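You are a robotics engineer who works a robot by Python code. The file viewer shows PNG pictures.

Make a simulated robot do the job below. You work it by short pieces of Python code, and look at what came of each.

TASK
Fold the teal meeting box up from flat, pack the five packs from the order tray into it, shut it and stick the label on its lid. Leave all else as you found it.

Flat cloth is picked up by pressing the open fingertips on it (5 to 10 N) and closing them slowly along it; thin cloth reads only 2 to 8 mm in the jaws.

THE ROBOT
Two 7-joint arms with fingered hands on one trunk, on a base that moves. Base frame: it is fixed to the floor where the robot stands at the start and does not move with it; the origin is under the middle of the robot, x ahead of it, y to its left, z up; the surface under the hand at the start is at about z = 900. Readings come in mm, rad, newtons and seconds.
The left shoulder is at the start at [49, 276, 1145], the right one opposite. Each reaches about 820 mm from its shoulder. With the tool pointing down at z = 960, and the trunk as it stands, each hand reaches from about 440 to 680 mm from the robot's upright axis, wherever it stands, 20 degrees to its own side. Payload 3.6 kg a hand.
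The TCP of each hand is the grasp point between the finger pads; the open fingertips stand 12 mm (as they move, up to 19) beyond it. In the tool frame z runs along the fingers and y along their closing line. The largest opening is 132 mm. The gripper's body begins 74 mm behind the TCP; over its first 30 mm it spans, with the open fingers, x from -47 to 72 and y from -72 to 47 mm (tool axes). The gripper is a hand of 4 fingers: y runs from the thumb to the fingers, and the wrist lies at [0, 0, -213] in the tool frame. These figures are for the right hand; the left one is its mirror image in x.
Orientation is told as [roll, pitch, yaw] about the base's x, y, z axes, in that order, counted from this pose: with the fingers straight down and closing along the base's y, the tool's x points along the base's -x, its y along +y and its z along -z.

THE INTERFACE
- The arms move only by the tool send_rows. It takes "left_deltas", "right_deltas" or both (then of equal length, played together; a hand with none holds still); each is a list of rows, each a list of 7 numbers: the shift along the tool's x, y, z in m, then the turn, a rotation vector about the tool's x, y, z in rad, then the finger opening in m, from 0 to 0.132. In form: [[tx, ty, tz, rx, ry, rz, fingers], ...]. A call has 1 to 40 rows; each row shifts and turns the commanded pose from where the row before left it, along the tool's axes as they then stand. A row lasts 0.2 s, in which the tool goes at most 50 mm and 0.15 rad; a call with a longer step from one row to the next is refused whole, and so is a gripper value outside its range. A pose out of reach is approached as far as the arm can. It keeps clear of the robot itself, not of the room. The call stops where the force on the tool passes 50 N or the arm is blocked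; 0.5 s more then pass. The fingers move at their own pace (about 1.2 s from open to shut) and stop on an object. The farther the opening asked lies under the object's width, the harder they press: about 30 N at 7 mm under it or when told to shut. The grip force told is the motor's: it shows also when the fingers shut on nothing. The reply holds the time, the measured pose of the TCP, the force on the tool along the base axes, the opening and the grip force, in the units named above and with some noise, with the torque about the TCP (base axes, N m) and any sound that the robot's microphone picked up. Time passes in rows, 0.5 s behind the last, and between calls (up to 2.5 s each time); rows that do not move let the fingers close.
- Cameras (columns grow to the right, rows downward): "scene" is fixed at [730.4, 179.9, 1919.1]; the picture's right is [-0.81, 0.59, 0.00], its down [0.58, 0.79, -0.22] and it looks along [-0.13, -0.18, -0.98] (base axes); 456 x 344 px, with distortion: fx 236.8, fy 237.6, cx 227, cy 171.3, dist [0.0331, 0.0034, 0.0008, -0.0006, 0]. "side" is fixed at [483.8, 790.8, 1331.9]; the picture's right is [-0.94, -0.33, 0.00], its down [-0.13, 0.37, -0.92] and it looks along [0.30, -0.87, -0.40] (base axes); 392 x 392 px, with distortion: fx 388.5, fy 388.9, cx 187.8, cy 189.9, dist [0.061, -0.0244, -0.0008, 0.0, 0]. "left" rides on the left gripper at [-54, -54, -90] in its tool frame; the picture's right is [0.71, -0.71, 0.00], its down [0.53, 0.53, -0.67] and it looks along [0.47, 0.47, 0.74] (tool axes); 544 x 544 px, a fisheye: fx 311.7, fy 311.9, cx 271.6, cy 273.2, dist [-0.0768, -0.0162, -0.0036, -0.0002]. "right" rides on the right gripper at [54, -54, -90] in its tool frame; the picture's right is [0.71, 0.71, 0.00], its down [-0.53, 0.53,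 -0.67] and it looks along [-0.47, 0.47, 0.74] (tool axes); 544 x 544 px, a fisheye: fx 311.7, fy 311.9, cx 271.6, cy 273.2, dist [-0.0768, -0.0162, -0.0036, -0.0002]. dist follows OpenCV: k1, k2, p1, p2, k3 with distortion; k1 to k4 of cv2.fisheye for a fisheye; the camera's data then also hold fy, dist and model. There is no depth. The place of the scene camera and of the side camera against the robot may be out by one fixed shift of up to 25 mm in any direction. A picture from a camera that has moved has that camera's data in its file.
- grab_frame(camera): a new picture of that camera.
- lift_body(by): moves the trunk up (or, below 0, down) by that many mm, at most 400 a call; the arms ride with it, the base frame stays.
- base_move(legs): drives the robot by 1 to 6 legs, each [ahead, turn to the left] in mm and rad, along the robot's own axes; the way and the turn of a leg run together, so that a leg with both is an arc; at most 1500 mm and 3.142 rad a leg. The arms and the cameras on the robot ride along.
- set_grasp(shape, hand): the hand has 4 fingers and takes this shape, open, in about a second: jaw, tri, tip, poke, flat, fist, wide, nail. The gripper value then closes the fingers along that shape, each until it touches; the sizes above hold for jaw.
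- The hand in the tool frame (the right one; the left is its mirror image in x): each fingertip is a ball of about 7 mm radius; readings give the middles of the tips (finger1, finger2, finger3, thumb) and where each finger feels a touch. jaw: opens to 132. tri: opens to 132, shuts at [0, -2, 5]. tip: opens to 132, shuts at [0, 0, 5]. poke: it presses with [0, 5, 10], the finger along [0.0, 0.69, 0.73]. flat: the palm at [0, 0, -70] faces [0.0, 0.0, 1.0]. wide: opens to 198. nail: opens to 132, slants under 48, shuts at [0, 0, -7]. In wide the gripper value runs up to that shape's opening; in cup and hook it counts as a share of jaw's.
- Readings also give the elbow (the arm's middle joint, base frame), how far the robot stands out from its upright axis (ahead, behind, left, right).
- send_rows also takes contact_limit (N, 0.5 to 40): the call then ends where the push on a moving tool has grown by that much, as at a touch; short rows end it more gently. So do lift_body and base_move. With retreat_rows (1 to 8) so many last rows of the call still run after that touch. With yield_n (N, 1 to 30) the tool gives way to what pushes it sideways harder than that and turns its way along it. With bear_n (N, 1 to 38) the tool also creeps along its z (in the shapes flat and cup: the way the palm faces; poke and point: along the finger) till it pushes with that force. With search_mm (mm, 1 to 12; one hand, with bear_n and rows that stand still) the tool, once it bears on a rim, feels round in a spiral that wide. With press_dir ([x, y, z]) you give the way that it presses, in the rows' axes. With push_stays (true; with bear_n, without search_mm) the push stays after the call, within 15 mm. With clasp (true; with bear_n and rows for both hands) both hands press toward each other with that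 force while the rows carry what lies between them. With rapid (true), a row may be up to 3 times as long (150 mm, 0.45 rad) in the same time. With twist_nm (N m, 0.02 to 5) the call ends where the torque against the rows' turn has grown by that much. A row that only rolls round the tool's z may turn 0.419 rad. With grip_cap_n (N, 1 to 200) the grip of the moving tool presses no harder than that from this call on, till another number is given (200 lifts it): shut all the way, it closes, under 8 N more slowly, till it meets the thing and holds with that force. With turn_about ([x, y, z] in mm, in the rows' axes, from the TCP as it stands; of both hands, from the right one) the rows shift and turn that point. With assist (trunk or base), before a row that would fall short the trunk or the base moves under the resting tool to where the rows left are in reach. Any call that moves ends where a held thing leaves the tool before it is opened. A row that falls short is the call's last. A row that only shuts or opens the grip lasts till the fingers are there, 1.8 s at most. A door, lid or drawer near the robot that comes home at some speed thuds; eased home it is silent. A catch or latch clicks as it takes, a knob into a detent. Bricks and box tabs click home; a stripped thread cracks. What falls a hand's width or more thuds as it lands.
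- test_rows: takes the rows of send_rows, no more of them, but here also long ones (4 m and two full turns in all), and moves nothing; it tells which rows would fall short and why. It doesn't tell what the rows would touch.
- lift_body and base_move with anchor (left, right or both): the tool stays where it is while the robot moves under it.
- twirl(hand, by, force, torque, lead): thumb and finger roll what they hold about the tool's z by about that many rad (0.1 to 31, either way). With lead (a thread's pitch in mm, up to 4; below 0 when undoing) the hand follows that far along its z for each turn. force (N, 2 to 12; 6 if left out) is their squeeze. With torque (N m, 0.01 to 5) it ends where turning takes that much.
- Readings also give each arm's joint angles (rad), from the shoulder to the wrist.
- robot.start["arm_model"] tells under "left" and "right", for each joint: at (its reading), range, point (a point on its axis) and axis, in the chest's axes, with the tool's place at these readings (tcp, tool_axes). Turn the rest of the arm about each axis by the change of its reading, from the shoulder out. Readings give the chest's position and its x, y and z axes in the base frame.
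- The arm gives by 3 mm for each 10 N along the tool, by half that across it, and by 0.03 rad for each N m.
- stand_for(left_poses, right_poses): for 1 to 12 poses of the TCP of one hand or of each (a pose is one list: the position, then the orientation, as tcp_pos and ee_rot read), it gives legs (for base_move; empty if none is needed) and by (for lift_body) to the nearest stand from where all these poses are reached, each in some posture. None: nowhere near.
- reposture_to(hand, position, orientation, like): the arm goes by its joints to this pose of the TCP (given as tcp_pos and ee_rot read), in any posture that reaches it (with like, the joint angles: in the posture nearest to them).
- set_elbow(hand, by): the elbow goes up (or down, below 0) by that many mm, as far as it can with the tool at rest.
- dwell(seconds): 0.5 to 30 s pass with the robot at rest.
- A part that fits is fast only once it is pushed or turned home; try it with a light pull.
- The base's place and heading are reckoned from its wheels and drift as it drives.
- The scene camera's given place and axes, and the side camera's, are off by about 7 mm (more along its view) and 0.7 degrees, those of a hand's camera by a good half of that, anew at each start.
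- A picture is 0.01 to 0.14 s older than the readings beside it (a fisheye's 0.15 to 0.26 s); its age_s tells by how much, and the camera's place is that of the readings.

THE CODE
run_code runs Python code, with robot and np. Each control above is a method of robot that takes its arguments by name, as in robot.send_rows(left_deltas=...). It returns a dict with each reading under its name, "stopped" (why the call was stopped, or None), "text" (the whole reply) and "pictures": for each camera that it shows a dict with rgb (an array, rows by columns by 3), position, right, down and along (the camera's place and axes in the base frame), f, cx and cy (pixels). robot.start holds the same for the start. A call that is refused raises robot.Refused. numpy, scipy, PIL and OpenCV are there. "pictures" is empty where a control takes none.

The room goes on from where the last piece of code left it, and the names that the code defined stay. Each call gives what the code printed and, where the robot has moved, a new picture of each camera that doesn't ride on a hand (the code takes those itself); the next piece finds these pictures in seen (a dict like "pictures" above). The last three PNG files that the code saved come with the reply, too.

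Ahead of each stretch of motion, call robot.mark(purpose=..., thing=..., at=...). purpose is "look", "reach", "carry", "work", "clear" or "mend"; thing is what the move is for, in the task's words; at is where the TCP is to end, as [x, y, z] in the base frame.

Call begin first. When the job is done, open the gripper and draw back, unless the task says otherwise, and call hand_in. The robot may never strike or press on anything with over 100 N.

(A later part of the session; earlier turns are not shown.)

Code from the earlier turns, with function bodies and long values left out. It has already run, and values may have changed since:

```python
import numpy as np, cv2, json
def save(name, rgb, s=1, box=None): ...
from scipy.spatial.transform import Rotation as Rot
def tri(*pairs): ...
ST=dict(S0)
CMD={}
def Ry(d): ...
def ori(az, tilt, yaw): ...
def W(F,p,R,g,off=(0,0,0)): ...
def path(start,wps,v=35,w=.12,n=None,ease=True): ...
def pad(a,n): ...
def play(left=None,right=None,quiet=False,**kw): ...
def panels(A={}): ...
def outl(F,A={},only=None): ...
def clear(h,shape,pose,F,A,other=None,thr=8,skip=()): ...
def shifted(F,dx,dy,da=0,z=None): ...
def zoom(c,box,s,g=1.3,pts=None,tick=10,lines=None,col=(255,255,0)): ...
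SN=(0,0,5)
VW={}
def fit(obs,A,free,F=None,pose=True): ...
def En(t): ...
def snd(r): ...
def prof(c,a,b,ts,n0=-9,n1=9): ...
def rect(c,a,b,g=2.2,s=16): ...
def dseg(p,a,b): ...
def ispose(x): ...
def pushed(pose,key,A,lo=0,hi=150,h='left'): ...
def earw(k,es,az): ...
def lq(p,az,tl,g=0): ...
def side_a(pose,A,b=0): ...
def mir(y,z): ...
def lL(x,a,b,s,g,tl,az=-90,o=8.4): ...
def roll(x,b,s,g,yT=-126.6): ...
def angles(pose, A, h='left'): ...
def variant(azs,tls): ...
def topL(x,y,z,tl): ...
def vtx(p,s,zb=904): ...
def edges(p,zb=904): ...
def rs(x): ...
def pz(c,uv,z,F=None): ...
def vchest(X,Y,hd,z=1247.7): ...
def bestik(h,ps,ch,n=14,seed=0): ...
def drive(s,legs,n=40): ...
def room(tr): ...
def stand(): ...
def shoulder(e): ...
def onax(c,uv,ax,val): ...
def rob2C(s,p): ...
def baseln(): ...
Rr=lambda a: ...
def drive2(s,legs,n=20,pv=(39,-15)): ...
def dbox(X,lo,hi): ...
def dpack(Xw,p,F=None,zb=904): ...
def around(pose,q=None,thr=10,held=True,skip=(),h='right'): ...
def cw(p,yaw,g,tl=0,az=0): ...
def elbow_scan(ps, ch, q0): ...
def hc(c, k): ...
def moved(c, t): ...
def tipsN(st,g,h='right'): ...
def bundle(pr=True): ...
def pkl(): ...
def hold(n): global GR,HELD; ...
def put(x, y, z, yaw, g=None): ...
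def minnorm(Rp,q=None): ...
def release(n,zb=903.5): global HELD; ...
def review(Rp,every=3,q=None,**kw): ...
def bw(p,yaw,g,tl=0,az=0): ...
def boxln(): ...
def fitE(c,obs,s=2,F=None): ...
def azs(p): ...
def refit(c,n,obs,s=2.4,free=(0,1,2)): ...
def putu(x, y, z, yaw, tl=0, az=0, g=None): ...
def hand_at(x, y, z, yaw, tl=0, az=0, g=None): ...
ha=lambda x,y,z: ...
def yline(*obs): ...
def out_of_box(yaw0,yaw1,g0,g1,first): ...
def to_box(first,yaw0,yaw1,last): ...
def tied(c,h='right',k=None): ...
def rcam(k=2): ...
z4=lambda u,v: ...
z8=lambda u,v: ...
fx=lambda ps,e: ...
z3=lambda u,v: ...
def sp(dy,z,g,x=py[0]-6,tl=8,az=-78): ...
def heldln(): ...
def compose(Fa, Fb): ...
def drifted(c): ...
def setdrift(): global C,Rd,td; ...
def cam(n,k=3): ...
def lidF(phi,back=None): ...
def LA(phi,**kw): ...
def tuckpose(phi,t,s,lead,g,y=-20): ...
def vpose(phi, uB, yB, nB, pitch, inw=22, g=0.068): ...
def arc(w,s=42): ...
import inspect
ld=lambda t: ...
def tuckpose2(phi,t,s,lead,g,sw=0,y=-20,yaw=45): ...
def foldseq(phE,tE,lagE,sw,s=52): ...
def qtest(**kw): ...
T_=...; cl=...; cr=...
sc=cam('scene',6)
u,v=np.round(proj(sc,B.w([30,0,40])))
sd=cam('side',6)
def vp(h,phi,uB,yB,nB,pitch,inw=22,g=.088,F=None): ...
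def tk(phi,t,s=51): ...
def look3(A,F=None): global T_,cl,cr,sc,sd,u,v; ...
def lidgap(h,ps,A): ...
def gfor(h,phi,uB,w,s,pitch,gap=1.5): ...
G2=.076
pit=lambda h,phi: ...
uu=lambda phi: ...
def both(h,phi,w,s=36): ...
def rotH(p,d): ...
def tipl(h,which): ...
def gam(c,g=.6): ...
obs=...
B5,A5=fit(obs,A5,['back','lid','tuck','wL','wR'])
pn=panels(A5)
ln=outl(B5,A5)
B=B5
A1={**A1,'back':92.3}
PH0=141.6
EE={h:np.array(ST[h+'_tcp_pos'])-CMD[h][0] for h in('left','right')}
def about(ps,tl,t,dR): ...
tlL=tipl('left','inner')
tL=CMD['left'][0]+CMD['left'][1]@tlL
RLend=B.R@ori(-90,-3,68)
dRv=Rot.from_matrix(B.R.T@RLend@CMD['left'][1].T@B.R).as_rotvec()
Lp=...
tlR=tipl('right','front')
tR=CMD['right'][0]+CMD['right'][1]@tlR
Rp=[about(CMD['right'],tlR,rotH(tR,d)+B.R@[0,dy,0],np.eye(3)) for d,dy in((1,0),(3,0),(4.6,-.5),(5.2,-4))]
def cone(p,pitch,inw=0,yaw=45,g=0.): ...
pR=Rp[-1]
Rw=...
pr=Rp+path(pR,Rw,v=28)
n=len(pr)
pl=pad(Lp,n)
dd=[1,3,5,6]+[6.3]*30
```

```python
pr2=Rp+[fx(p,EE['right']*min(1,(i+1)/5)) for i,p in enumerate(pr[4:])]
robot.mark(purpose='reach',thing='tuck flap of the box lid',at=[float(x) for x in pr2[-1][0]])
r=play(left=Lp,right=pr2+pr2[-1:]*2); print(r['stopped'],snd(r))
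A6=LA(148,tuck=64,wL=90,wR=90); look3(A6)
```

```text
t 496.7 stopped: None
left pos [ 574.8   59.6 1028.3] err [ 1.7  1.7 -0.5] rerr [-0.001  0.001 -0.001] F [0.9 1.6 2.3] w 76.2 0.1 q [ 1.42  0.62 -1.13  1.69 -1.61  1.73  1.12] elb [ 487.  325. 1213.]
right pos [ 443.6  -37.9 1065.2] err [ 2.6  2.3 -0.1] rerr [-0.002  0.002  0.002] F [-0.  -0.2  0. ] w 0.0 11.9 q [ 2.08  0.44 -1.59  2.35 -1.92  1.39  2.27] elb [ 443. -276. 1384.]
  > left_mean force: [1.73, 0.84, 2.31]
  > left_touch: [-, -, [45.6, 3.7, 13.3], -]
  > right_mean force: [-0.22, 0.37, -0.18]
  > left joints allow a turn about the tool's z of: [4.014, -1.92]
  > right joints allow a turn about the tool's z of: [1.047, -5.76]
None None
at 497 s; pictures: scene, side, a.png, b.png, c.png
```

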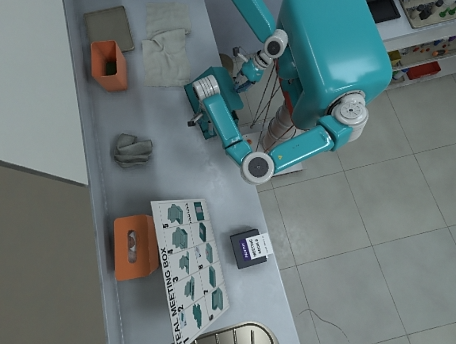

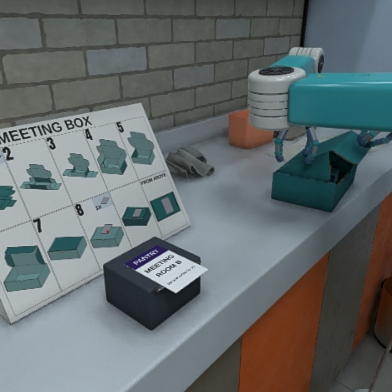

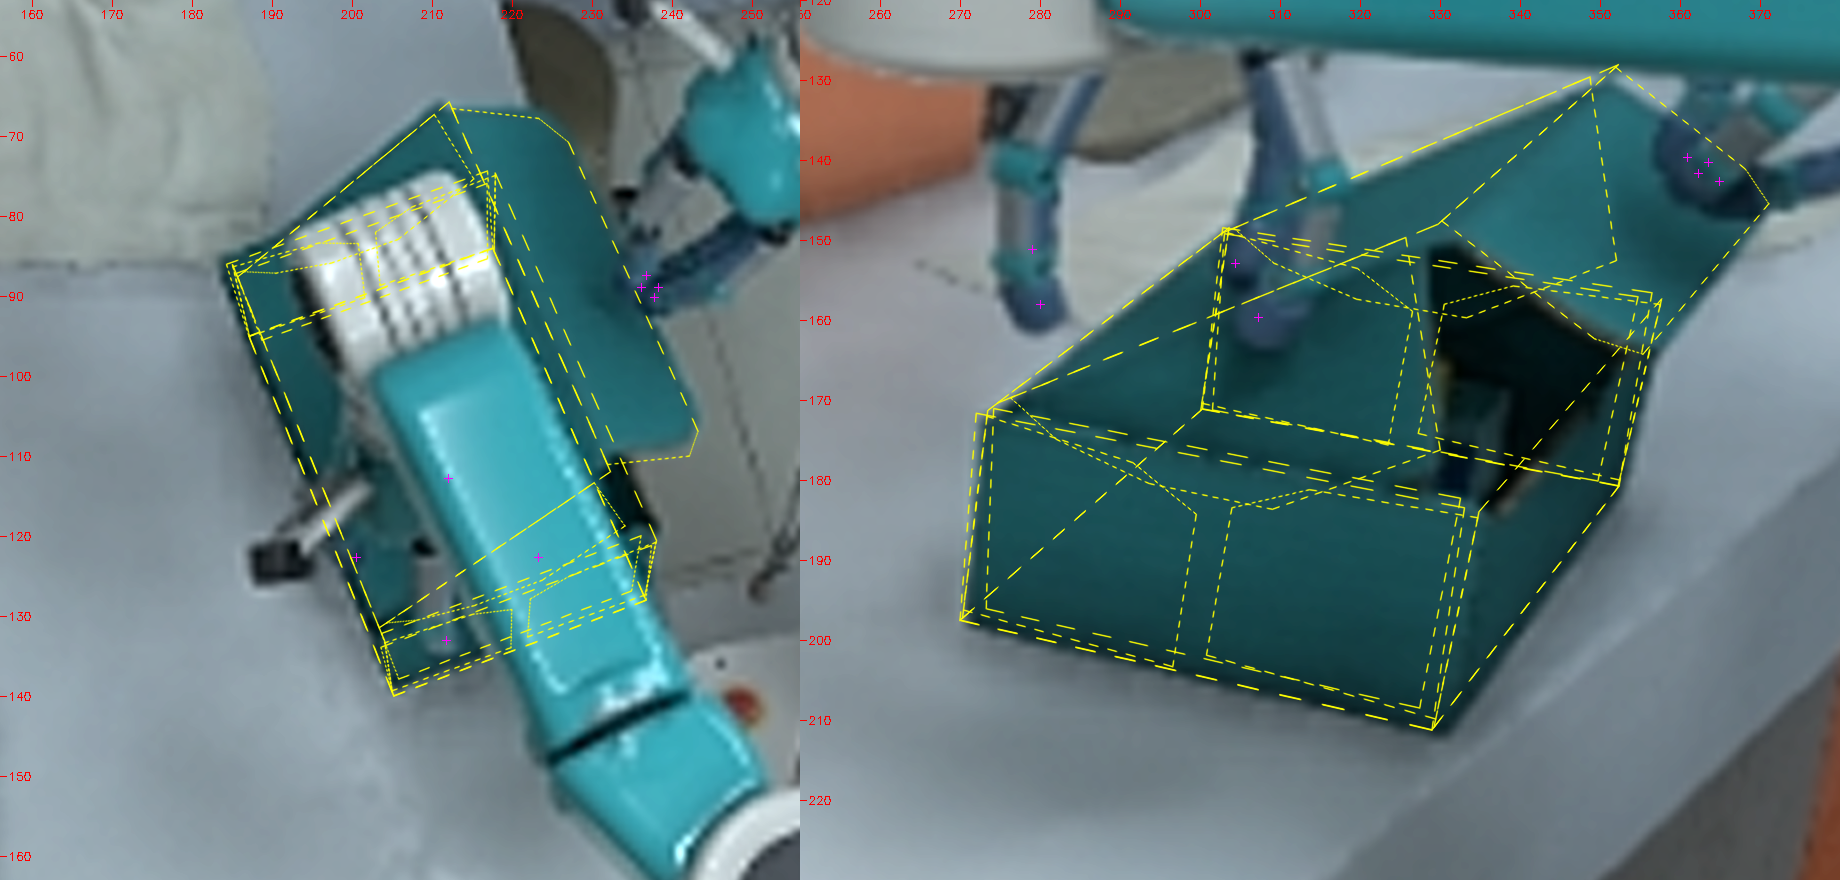

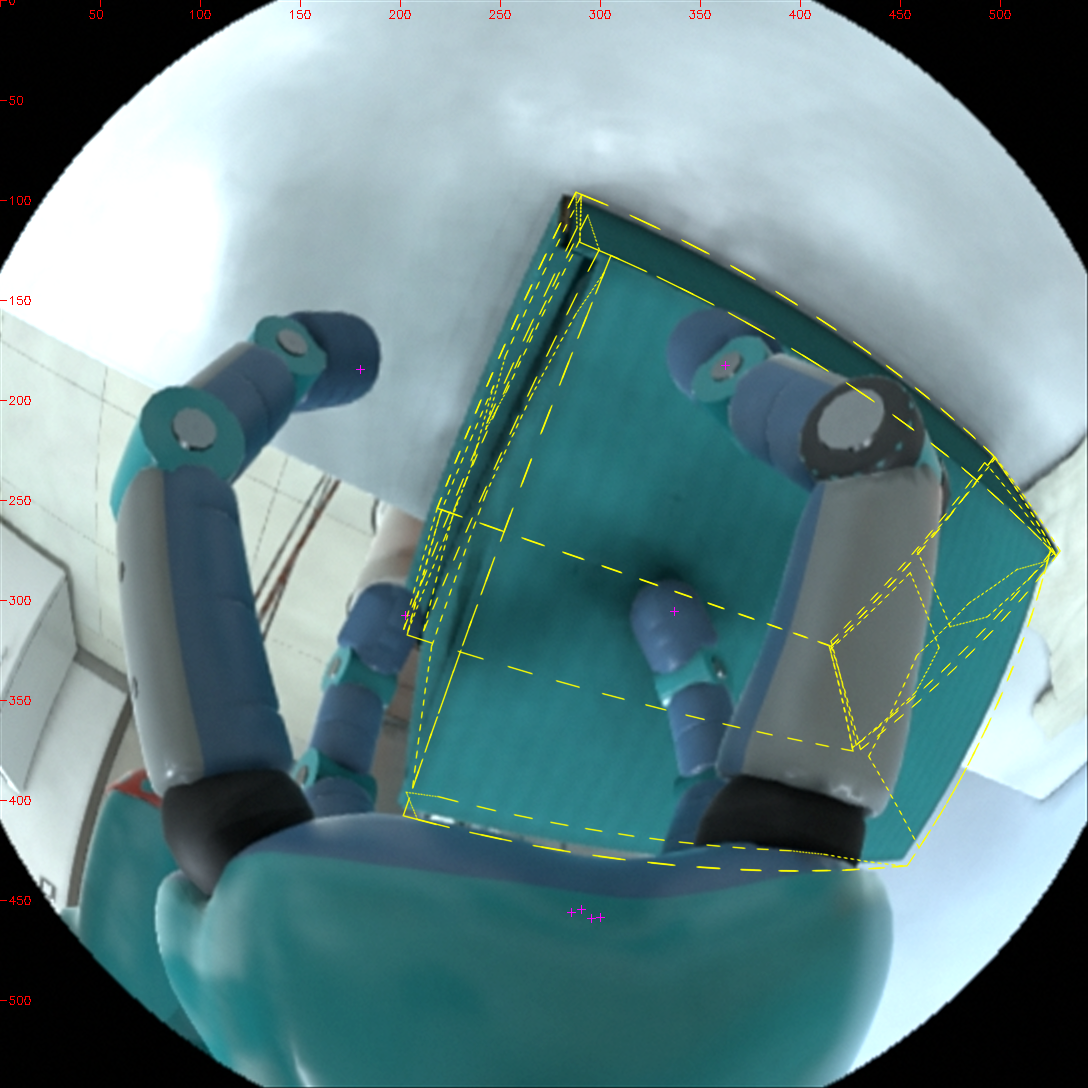

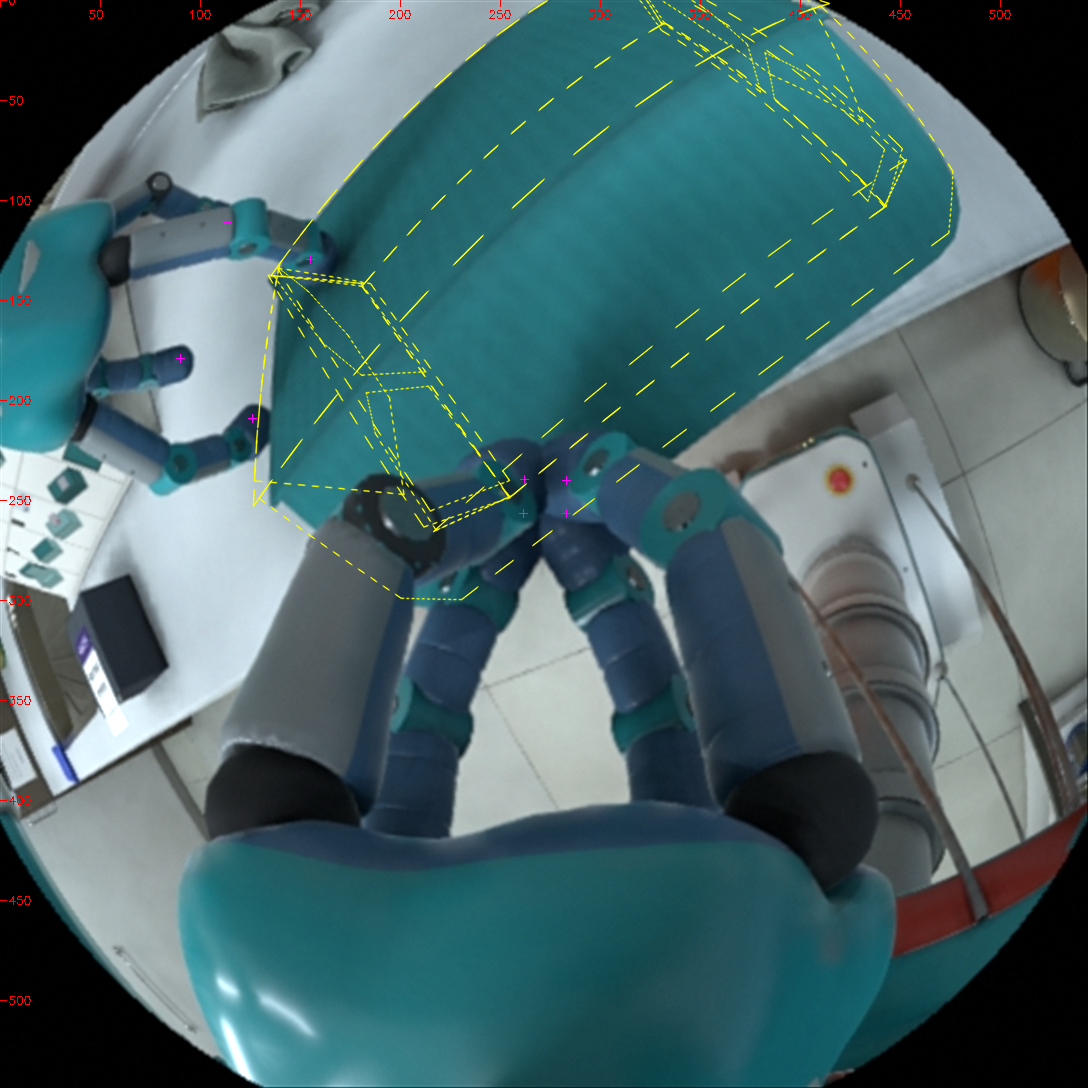

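```python
obs=[('d',958,622,'outL',1),('d',1435,735,'outL',0),('d',1620,488,'front',1),('d',1500,515,'front',3),('d',1443,240,'lid',2),('d',1608,78,'lid',1),('d',1430,250,'wL',5),('d',1432,450,'wL',4),('d',1520,300,'tuck',(4,5)),('d',1690,305,'tuck',(2,3)),('d',1480,135,'lid',(0,1)),
('r',272,500,'lid',2),('r',274,400,'lid',(2,3)),('r',820,345,'tuck',(2,3)),('r',700,430,'tuck',(2,3)),('r',895,90,'tuck',(0,1)),('r',420,100,'lid',(0,3)),
('l',565,197,'outL',1),('l',600,258,'lid',3),('l',400,800,'lid',2),('l',900,858,'lid',1),('l',600,848,'lid',(1,2)),('l',1000,660,'lid',(0,1)),('l',800,345,'lid',(0,3)),('l',985,455,'back',0),
('s',445,104,'lid',1),('s',660,350,'tuck',(2,3)),('s',590,185,'tuck',(2,3))]
B6,A6=fit(obs,A6,['back','lid','tuck'])
pn=panels(A6); print(pn['lid'][:2].round(1),pn['tuck'][:3].round(1),pn['front'].round(1))
print(B6.l(T_).round(1))
# lid length from the two ends, triangulated
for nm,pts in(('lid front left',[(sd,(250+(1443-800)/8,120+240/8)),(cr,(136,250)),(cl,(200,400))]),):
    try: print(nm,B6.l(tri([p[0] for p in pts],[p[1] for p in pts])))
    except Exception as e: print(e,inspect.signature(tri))
```

```text
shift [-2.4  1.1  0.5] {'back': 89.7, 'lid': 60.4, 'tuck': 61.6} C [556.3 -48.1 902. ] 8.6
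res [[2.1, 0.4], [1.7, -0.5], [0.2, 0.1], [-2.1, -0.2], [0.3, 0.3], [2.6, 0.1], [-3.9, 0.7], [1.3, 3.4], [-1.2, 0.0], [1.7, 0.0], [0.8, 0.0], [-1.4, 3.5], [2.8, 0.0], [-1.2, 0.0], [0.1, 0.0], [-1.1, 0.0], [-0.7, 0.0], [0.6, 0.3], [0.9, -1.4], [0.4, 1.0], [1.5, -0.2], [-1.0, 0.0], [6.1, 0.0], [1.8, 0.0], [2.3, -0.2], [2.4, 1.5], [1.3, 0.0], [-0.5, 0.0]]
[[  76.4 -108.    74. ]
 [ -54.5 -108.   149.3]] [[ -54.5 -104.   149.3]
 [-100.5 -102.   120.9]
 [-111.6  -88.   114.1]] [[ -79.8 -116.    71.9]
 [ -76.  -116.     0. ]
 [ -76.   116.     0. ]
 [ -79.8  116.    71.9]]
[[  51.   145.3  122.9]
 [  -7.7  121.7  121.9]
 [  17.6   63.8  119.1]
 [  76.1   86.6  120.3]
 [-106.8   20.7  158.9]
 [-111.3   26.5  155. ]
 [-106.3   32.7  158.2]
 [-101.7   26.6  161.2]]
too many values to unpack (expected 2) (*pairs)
at 497 s; pictures: none, as the robot has not moved
```

```python
B=B6; A1={**A1,'back':89.7}
EE={h:np.array(ST[h+'_tcp_pos'])-CMD[h][0] for h in('left','right')}
def ontuck(phi,t,s,pitch=36,y=26):
    H,u_,n_=lidF(phi); a=np.radians(phi+t); d=np.array([np.cos(a),0,np.sin(a)]); no=np.array([np.sin(a),0,-np.cos(a)])
    p=H+151*u_+s*d+[0,y,0]; R_=Ry(-pitch)@ori(90,0,90); tp=np.array([[7,0,0],[0,7,0],[-7,0,0],[0,-7,0]])@R_.T
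    return cone(p+no*(8.4-(tp@no).min()),pitch,0,90)
TT=[61,65,72,80,88,96,102,106,108]; SS=np.interp(TT,[61,108],[52,44])
pp=[ontuck(150,t,s) for t,s in zip(TT,SS)]
for t,ps in zip(TT,pp): print(t,B.l(ps[0]+ps[1]@np.array(SN,float)).round(1),pushed(ps,'tuck',LA(150),40,130,'right'),clear('right','jaw',ps,B,LA(150,tuck=t,wL=90,wR=90),other=('left','jaw',CMD['left']),skip=('tuck',)))
pr=path(CMD['right'],[fx(pp[0],EE['right'])],n=3,ease=False)[:-1]+[fx(p,EE['right']) for p in pp]
t_=qtest(right=pr); print(t_)
if 'every row' in t_:
    robot.mark(purpose='work',thing='tuck flap of the box lid',at=[float(x) for x in pr[-1][0]])
    r=play(right=pr+pr[-1:]*2); print(r['stopped'],snd(r))
    A7=LA(150,tuck=107,wL=90,wR=90); look3(A7)
```

```text
61 [-103.6   26.   130.4] (np.float64(60.0), 'tip1', [-109.0, 26.0, 126.0]) {}
65 [-101.3   26.   127. ] (np.float64(64.0), 'tip1', [-107.0, 26.0, 123.0]) {}
72 [-97.7  26.  122.7] (np.float64(71.0), 'tip3', [-92.0, 26.0, 127.0]) {}
80 [-93.5  26.  118.6] (np.float64(79.0), 'tip3', [-88.0, 26.0, 123.0]) {}
88 [-88.9  26.  115.1] (np.float64(87.0), 'tip3', [-83.0, 26.0, 119.0]) {}
96 [-84.   26.  112.3] (np.float64(95.0), 'tip3', [-78.0, 26.0, 116.0]) {}
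102 [-80.2  26.  110.5] (np.float64(101.0), 'tip3', [-75.0, 26.0, 115.0]) {}
106 [-77.6  26.  109.6] (np.float64(105.0), 'tip3', [-72.0, 26.0, 114.0]) {}
108 [-76.3  26.  109.2] (np.float64(107.0), 'tip3', [-71.0, 26.0, 113.0]) {}
every row is in reach
t 499.4 stopped: None
left pos [ 574.8   58.9 1028. ] err [ 1.7  1.1 -0.8] rerr [-0.002 -0.    -0.003] F [1.1 0.8 0.6] w 76.1 0.1 q [ 1.42  0.61 -1.13  1.69 -1.61  1.73  1.12] elb [ 487.  325. 1213.]
right pos [ 472.7  -33.8 1016.6] err [1.2 2.8 1.3] rerr [-0.003  0.002  0.001] F [-2.6 -1.   1.2] w 0.0 11.6 q [ 1.98  0.39 -1.72  2.26 -2.08  1.34  2.25] elb [ 461. -271. 1346.]
  > left_mean force: [0.69, -0.12, 0.83]
  > left_touch: [-, -, [45.6, 4.1, 12.7], -]
  > right_mean force: [-2.7, 0.29, 1.76]
  > right joints allow a turn about the tool's z of: [1.222, -2.618]
None None
at 499 s; pictures: scene, side, a.png, b.png, c.png
```

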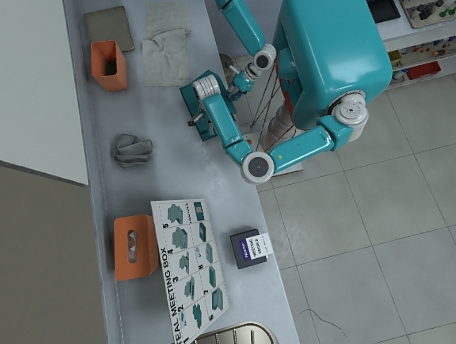

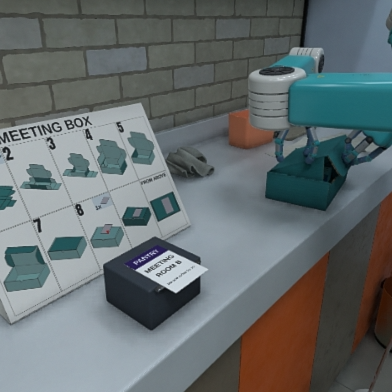

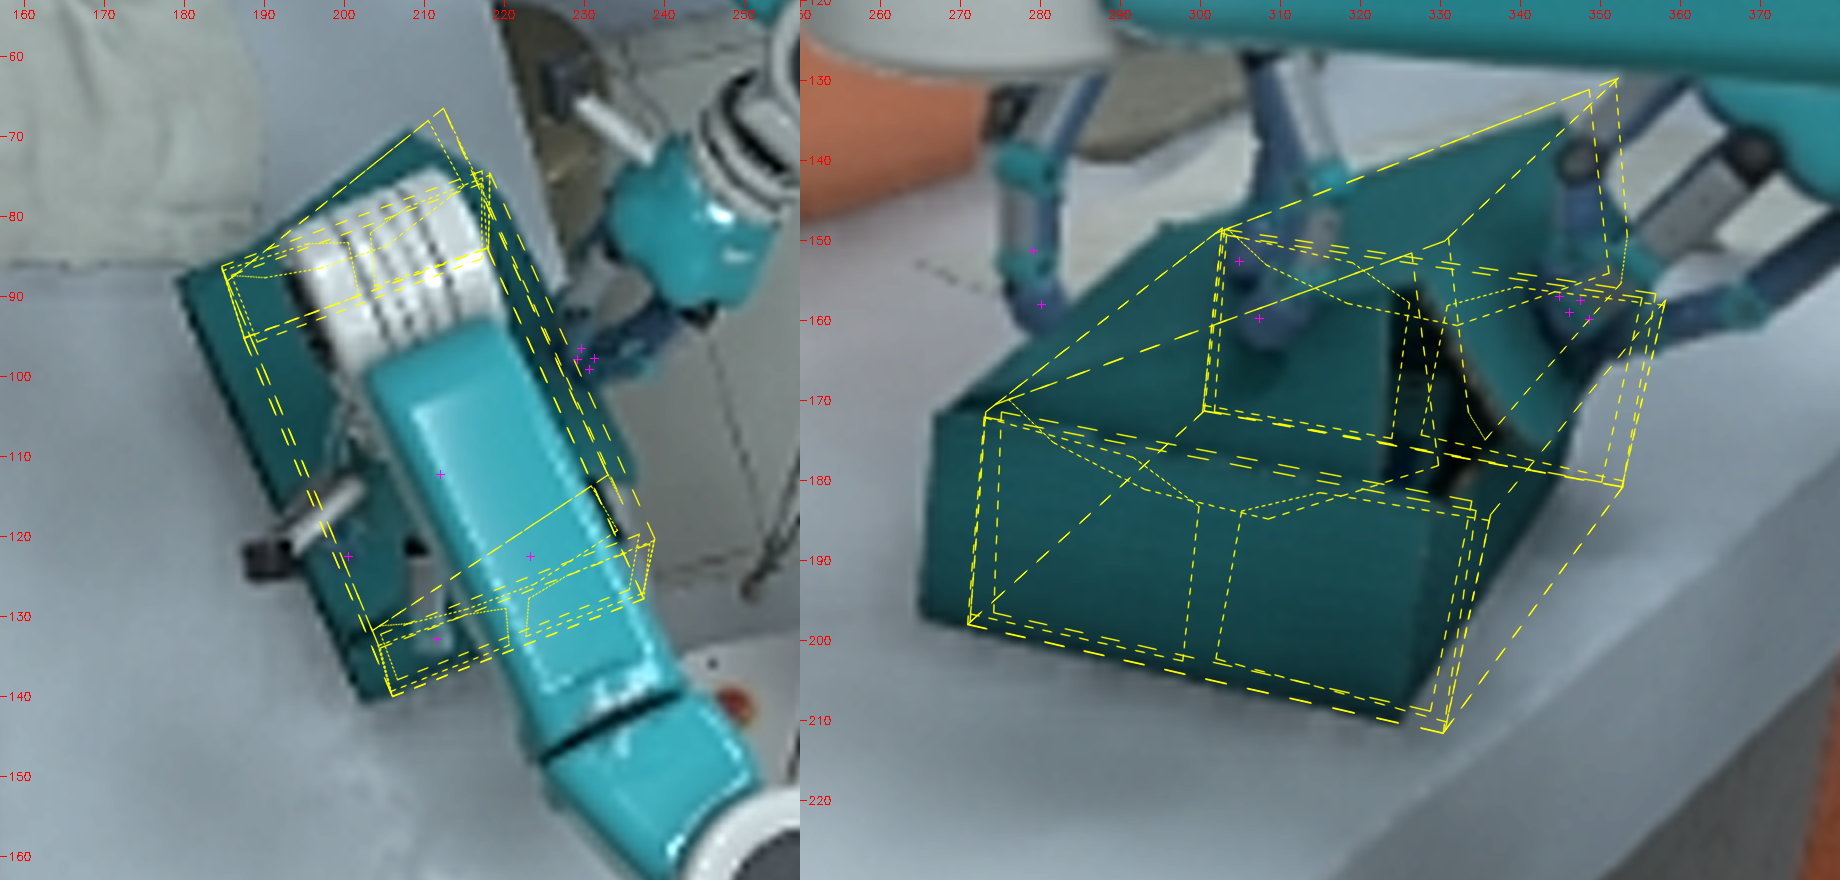

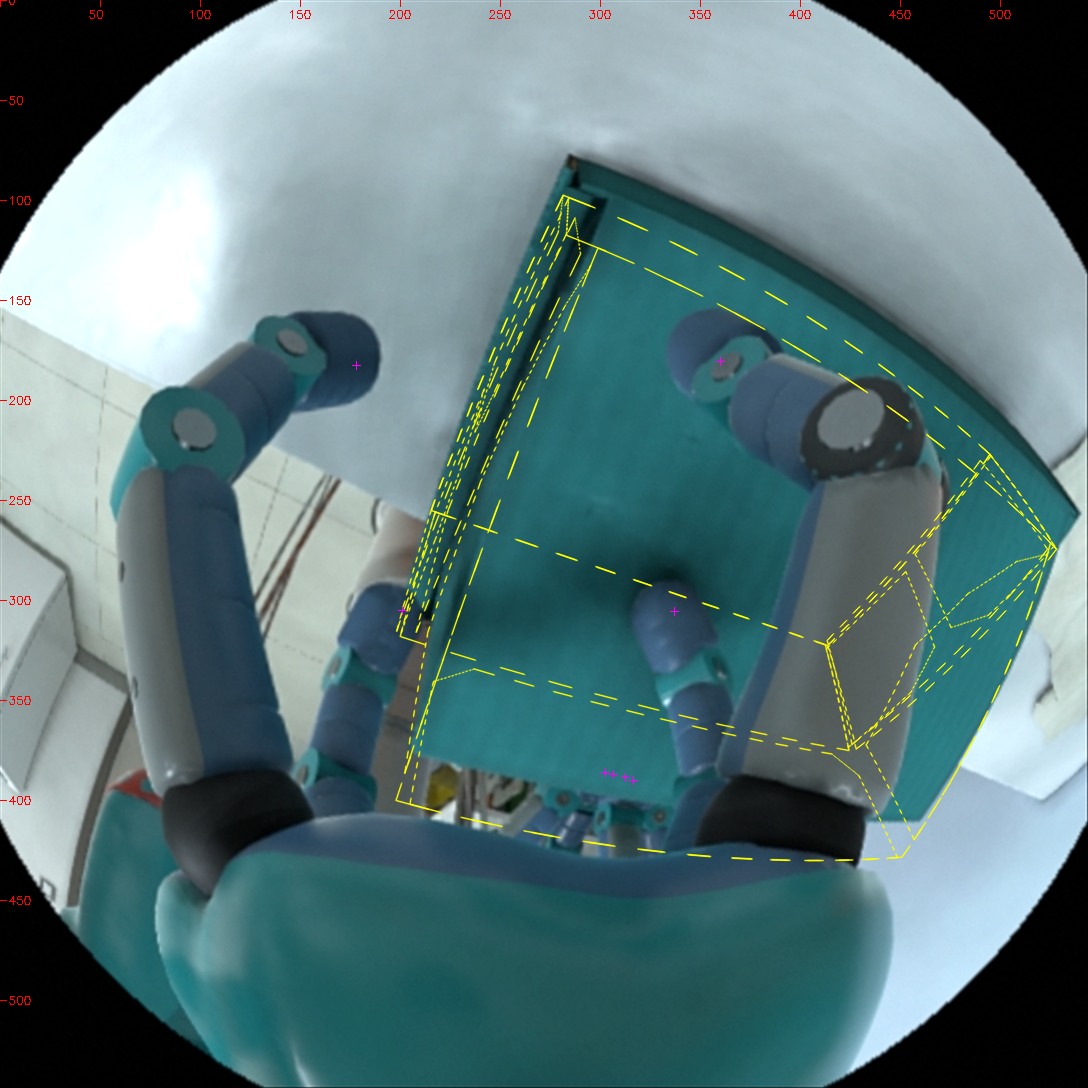

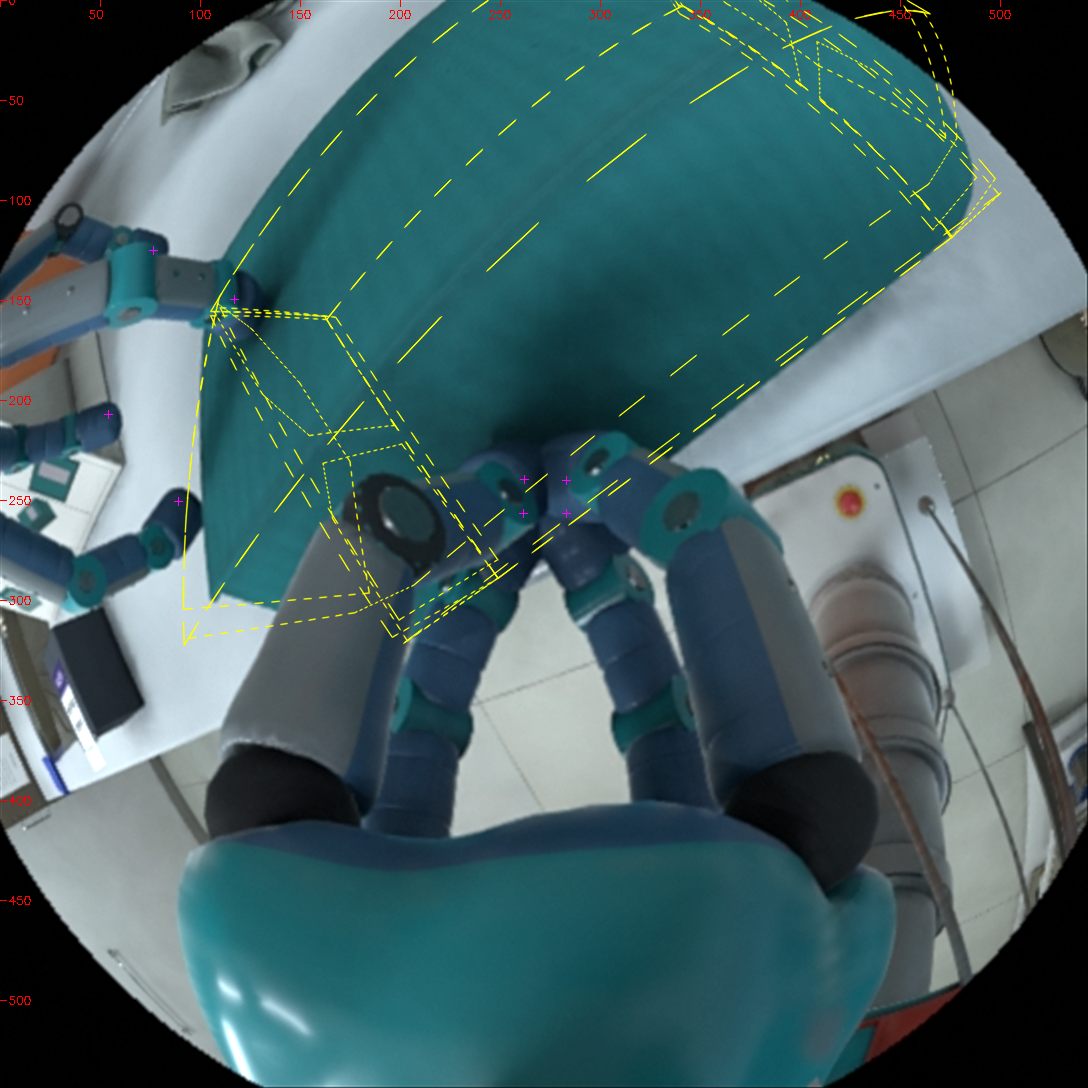

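```python
obs=[('d',918,615,'outL',1),('d',1405,722,'outL',0),('d',935,413,'outL',2),('d',1440,497,'front',3),('d',1410,283,'lid',2),('d',1560,118,'lid',1),('d',1390,292,'wL',5),('d',1383,470,'wL',(4,5)),('d',1465,370,'tuck',(4,5)),('d',1530,445,'tuck',3),('d',1400,165,'lid',(0,1)),('d',1530,520,'floor',(0,3)),
('r',210,597,'lid',2),('r',202,420,'lid',(2,3)),('r',850,310,'tuck',(2,3)),('r',720,420,'tuck',(2,3)),('r',350,80,'lid',(0,3)),
('l',570,157,'outL',1),('l',605,198,'lid',3),('l',420,755,'lid',2),('l',920,820,'lid',1),('l',580,790,'lid',(1,2)),('l',1078,515,'back',1),('l',850,292,'back',(0,3)),
('s',420,125,'lid',1),('s',365,703,'outL',1),('s',177,283,'outR',2),('s',625,440,'tuck',(2,3))]
B7,A7=fit(obs,{**A7,'tuck':80,'lid':66},['back','lid','tuck'],F=shifted(B,20,0,0))
pn=panels(A7); print(pn['lid'][:2].round(1),pn['tuck'][:3].round(1))
H,u_,n_=lidF(A7['back']+A7['lid'],A7['back'])
for t in B7.l(T_): print(t.round(1),np.round([(t-H)@u_,(t-H)@n_],1))
ln=outl(B7,A7); save('a.png',zoom(gam(sd),(255,125,375,220),10,lines=ln,pts=T_)); save('c.png',zoom(cr,(0,0,544,544),2,lines=ln,tick=50))
```

```text
shift [-1.  -0.4  1.8] {'back': 91.1, 'lid': 64.6, 'tuck': 79.0} C [575.2 -45.6 902. ] 10.4
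res [[0.7, 0.2], [-2.5, -1.0], [0.3, -0.8], [-0.3, 0.7], [1.2, -0.8], [2.8, -2.1], [-1.7, -0.9], [-0.6, 0.0], [-1.5, 0.0], [2.7, 2.1], [1.6, 0.0], [-0.8, 0.0], [0.9, 1.0], [0.5, 0.0], [-0.2, 0.0], [-1.2, 0.0], [1.9, 0.0], [1.6, 0.1], [2.1, -0.4], [-1.0, -0.9], [0.5, -0.8], [-0.4, 0.0], [0.1, -0.9], [0.5, 0.0], [-0.6, 2.0], [1.0, 2.3], [2.4, 0.1], [-0.1, 0.0]]
[[  74.6 -108.    74. ]
 [ -63.1 -108.   136. ]] [[ -63.1 -104.   136. ]
 [ -94.3 -102.    91.9]
 [-101.8  -88.    81.3]]
[ 36.4 143.9 122.6] [ 54.7 -28.7]
[-23.  122.3 121.6] [108.5  -3.4]
[ -0.   62.2 119.2] [ 86.5 -10.6]
[ 59.6  84.4 120. ] [ 32.6 -35.8]
[-95.6  23.8 110.3] [170.1  36.7]
[-100.    29.8  106.4] [172.5  42.1]
[-94.9  35.8 109.6] [169.2  37. ]
[-90.4  29.7 112.6] [166.2  32.5]
at 499 s; pictures: a.png, c.png
```

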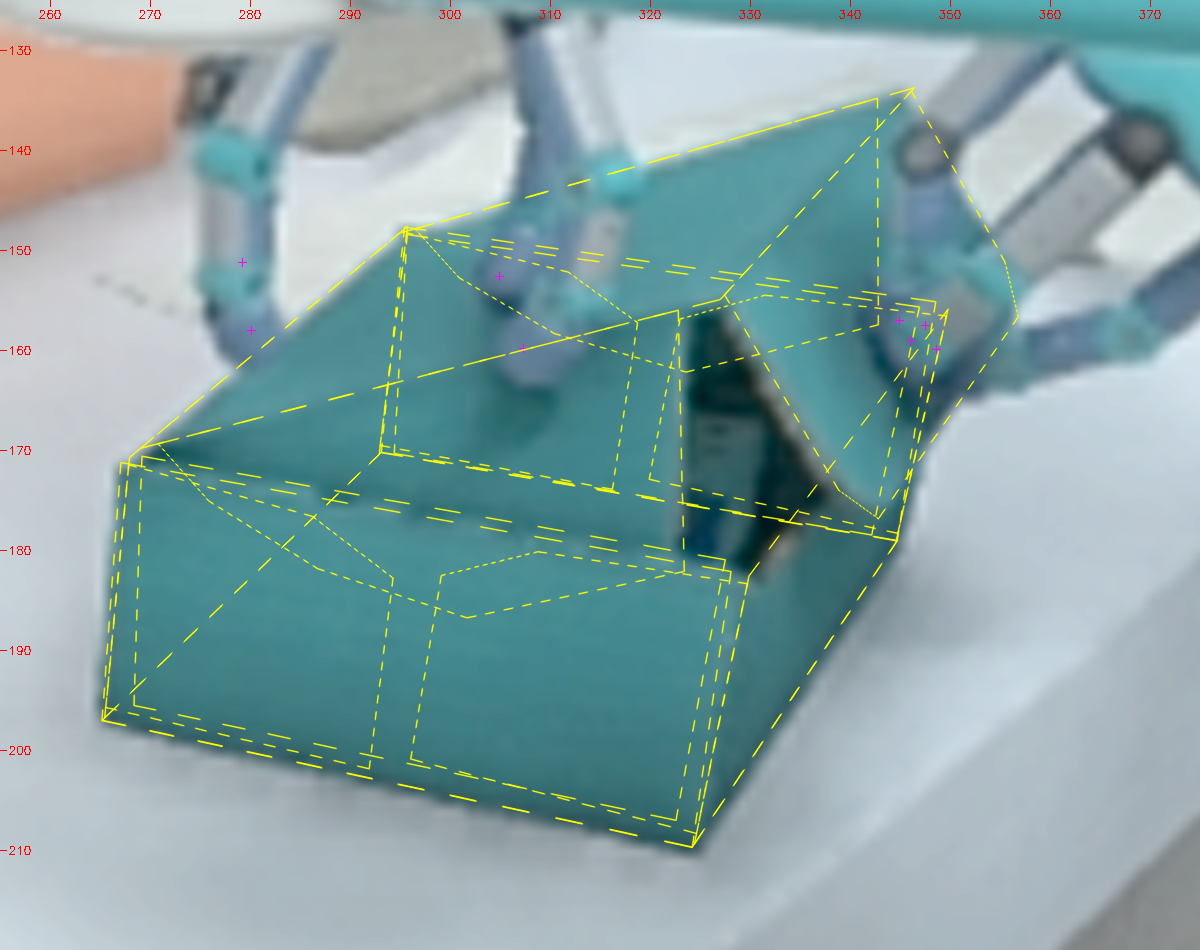

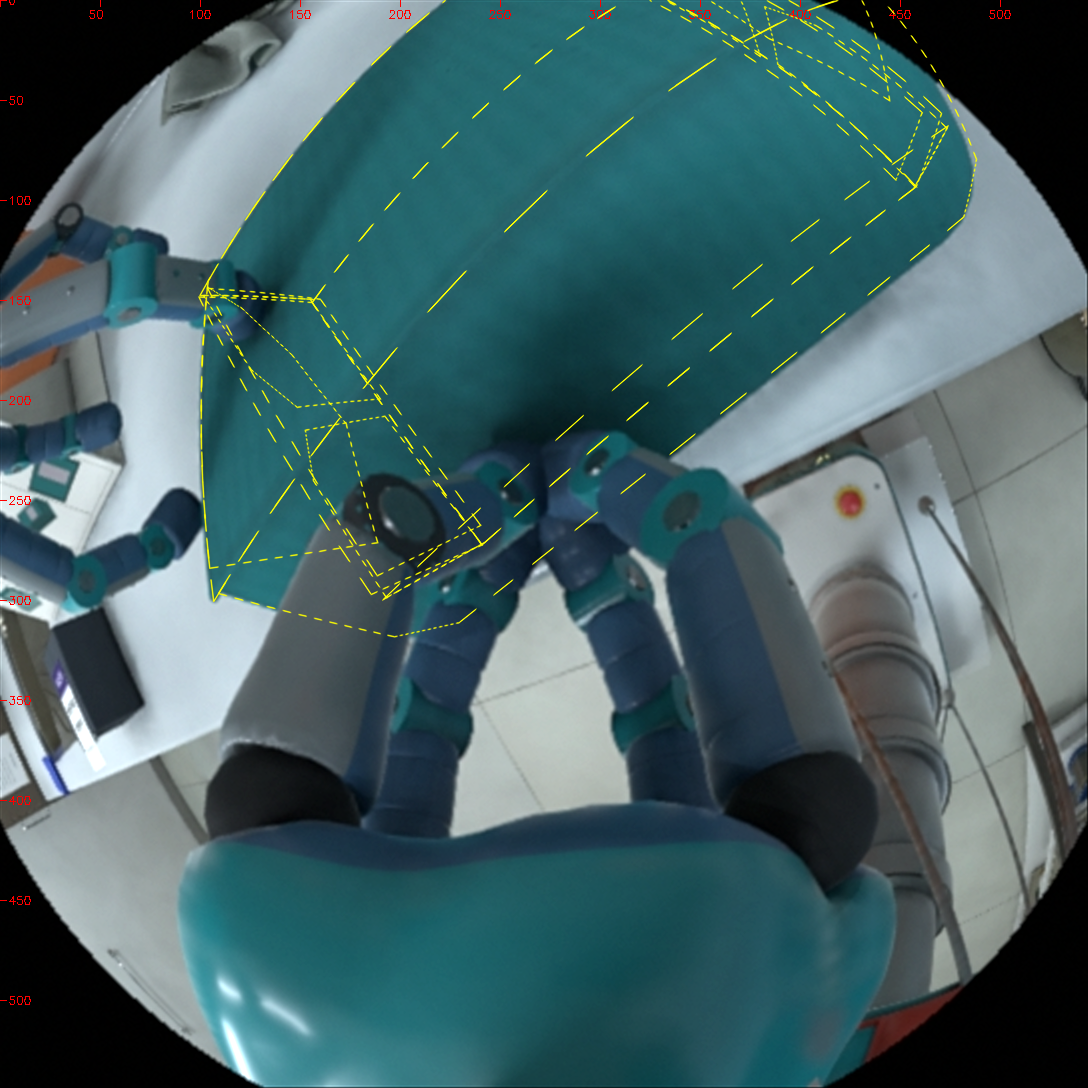

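```python
B=B7; A1={**A1,'back':91.1}
EE={h:np.array(ST[h+'_tcp_pos'])-CMD[h][0] for h in('left','right')}
GL=.1; rl=GL*500+7; tli=tlL/45*np.array([rl,rl,45]); print(tlL,tli)
RL=B.R@ori(-90,0,72)
def linner(p,g=GL,R_=None):
    R_=RL if R_ is None else R_; rr=g*500+7; t=tlL/45*np.array([rr,rr,45]); return (B.w(p)-R_@t-EE['left'],R_,g)
Lw=[linner((18,62,130),.08,CMD['left'][1]),linner((70,60,118),.094),linner((95,58,86)),linner((92,58,56))]
pl=path(CMD['left'],Lw,v=20)
A=LA(152,tuck=78,wL=90,wR=90)
for ps in pl: print(B.l(ps[0]).round(),clear('left','jaw',(ps[0]+EE['left'],)+ps[1:],B,A,thr=9))
def ontuck2(phi,t,s,y=29.7):
    H,u_,n_=lidF(phi); a=np.radians(phi+t); d=np.array([np.cos(a),0,np.sin(a)]); no=np.array([np.sin(a),0,-np.cos(a)])
    return H+151*u_+s*d+[0,y,0]+8.4*no
tb=np.array([[7,0,5],[0,7,5],[-7,0,5],[0,-7,5.]]); tl3=tb[B.l(CMD['right'][0]+tb@CMD['right'][1].T)[:,0].argmax()]
print(ontuck2(155.7,79,35).round(1),B.l(CMD['right'][0]+EE['right']+CMD['right'][1]@tl3).round(1))
d=ontuck2(151.5,77,36)-ontuck2(155.7,79,35); print(d.round(1))
pr=path(CMD['right'],[(CMD['right'][0]+B.R@d,CMD['right'][1],0.)],n=len(pl)-2); pr=[CMD['right']]*2+pr
t_=qtest(left=pl,right=pr); print(t_)
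```

```text
[45.  0.  5.] [57.  0.  5.]
[ 24. 103. 133.] {'lid': (5, 'tip2'), 'wL': (7, 'tip1')}
[ 41. 104. 138.] {}
[ 59. 107. 134.] {}
[ 77. 110. 128.] {}
[ 93. 111. 118.] {}
[106. 111. 105.] {}
[111. 111.  87.] {'outL': (6, 'tip1')}
[109. 111.  68.] {'ebL': (6, 'tip1'), 'outL': (4, 'f1')}
[108. 111.  62.] {'back': (9, 'f2'), 'lid': (9, 'f2'), 'ebL': (5, 'f1'), 'outL': (3, 'f1')}
[-90.1  29.7 112.4] [-90.1  29.9 114.7]
[ 1.9  0.  12.2]
every row is in reach
at 499 s; pictures: scene, side
```

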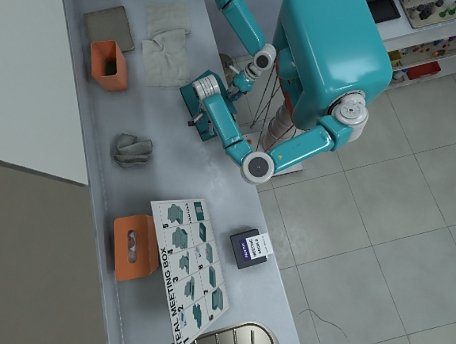

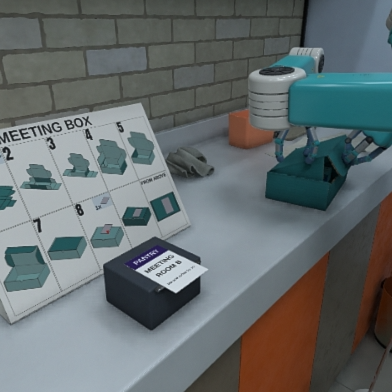

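```python
Lw=[linner((18,63,131),.08,CMD['left'][1]),linner((70,64,118),.094),linner((94,65,86)),linner((88,64,55))]
pl=path(CMD['left'],Lw,v=20)
for ps in pl[-3:]: print(B.l(ps[0]).round(),clear('left','jaw',(ps[0]+EE['left'],)+ps[1:],B,A,thr=9))
pr=[CMD['right']]*2+path(CMD['right'],[(CMD['right'][0]+B.R@[0,0,8],CMD['right'][1],0.)],n=len(pl)-2)
robot.mark(purpose='reach',thing='back wall of the box, to steady it',at=[float(x) for x in pl[-1][0]])
r=play(left=pl+pl[-1:]*2,right=pr); print(r['stopped'],snd(r))
A8=LA(152,tuck=77,wL=90,wR=90); look3(A8)
```

```text
[110. 118.  86.] {}
[106. 118.  67.] {'back': (8, 'tip2'), 'lid': (8, 'f2')}
[104. 117.  61.] {'back': (5, 'f2'), 'lid': (5, 'f2')}
t 501.7 stopped: None
left pos [658.1  89.4 962.8] err [2.  0.8 0. ] rerr [-0.004  0.001  0.008] F [2.5 0.2 1.3] w 99.5 0.1 q [ 1.34  0.59 -1.18  1.36 -1.72  1.57  0.91] elb [ 484.  325. 1182.]
right pos [ 472.8  -35.6 1022.2] err [ 1.3  1.  -1.1] rerr [-0.002  0.002  0.001] F [-2.  -0.7  1. ] w 0.0 11.9 q [ 1.99  0.4  -1.7   2.26 -2.06  1.34  2.23] elb [ 460. -273. 1352.]
  > left_mean force: [2.1, -0.35, 1.22]
  > left_touch: [-, -, [64.4, 6.0, -12.1], -]
  > right_mean force: [-1.28, -0.15, 0.56]
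  > left joints allow a turn about the tool's z of: [3.84, -2.094]
  > right joints allow a turn about the tool's z of: [1.222, -3.142]
None None
at 502 s; pictures: scene, side, a.png, b.png, c.png
```

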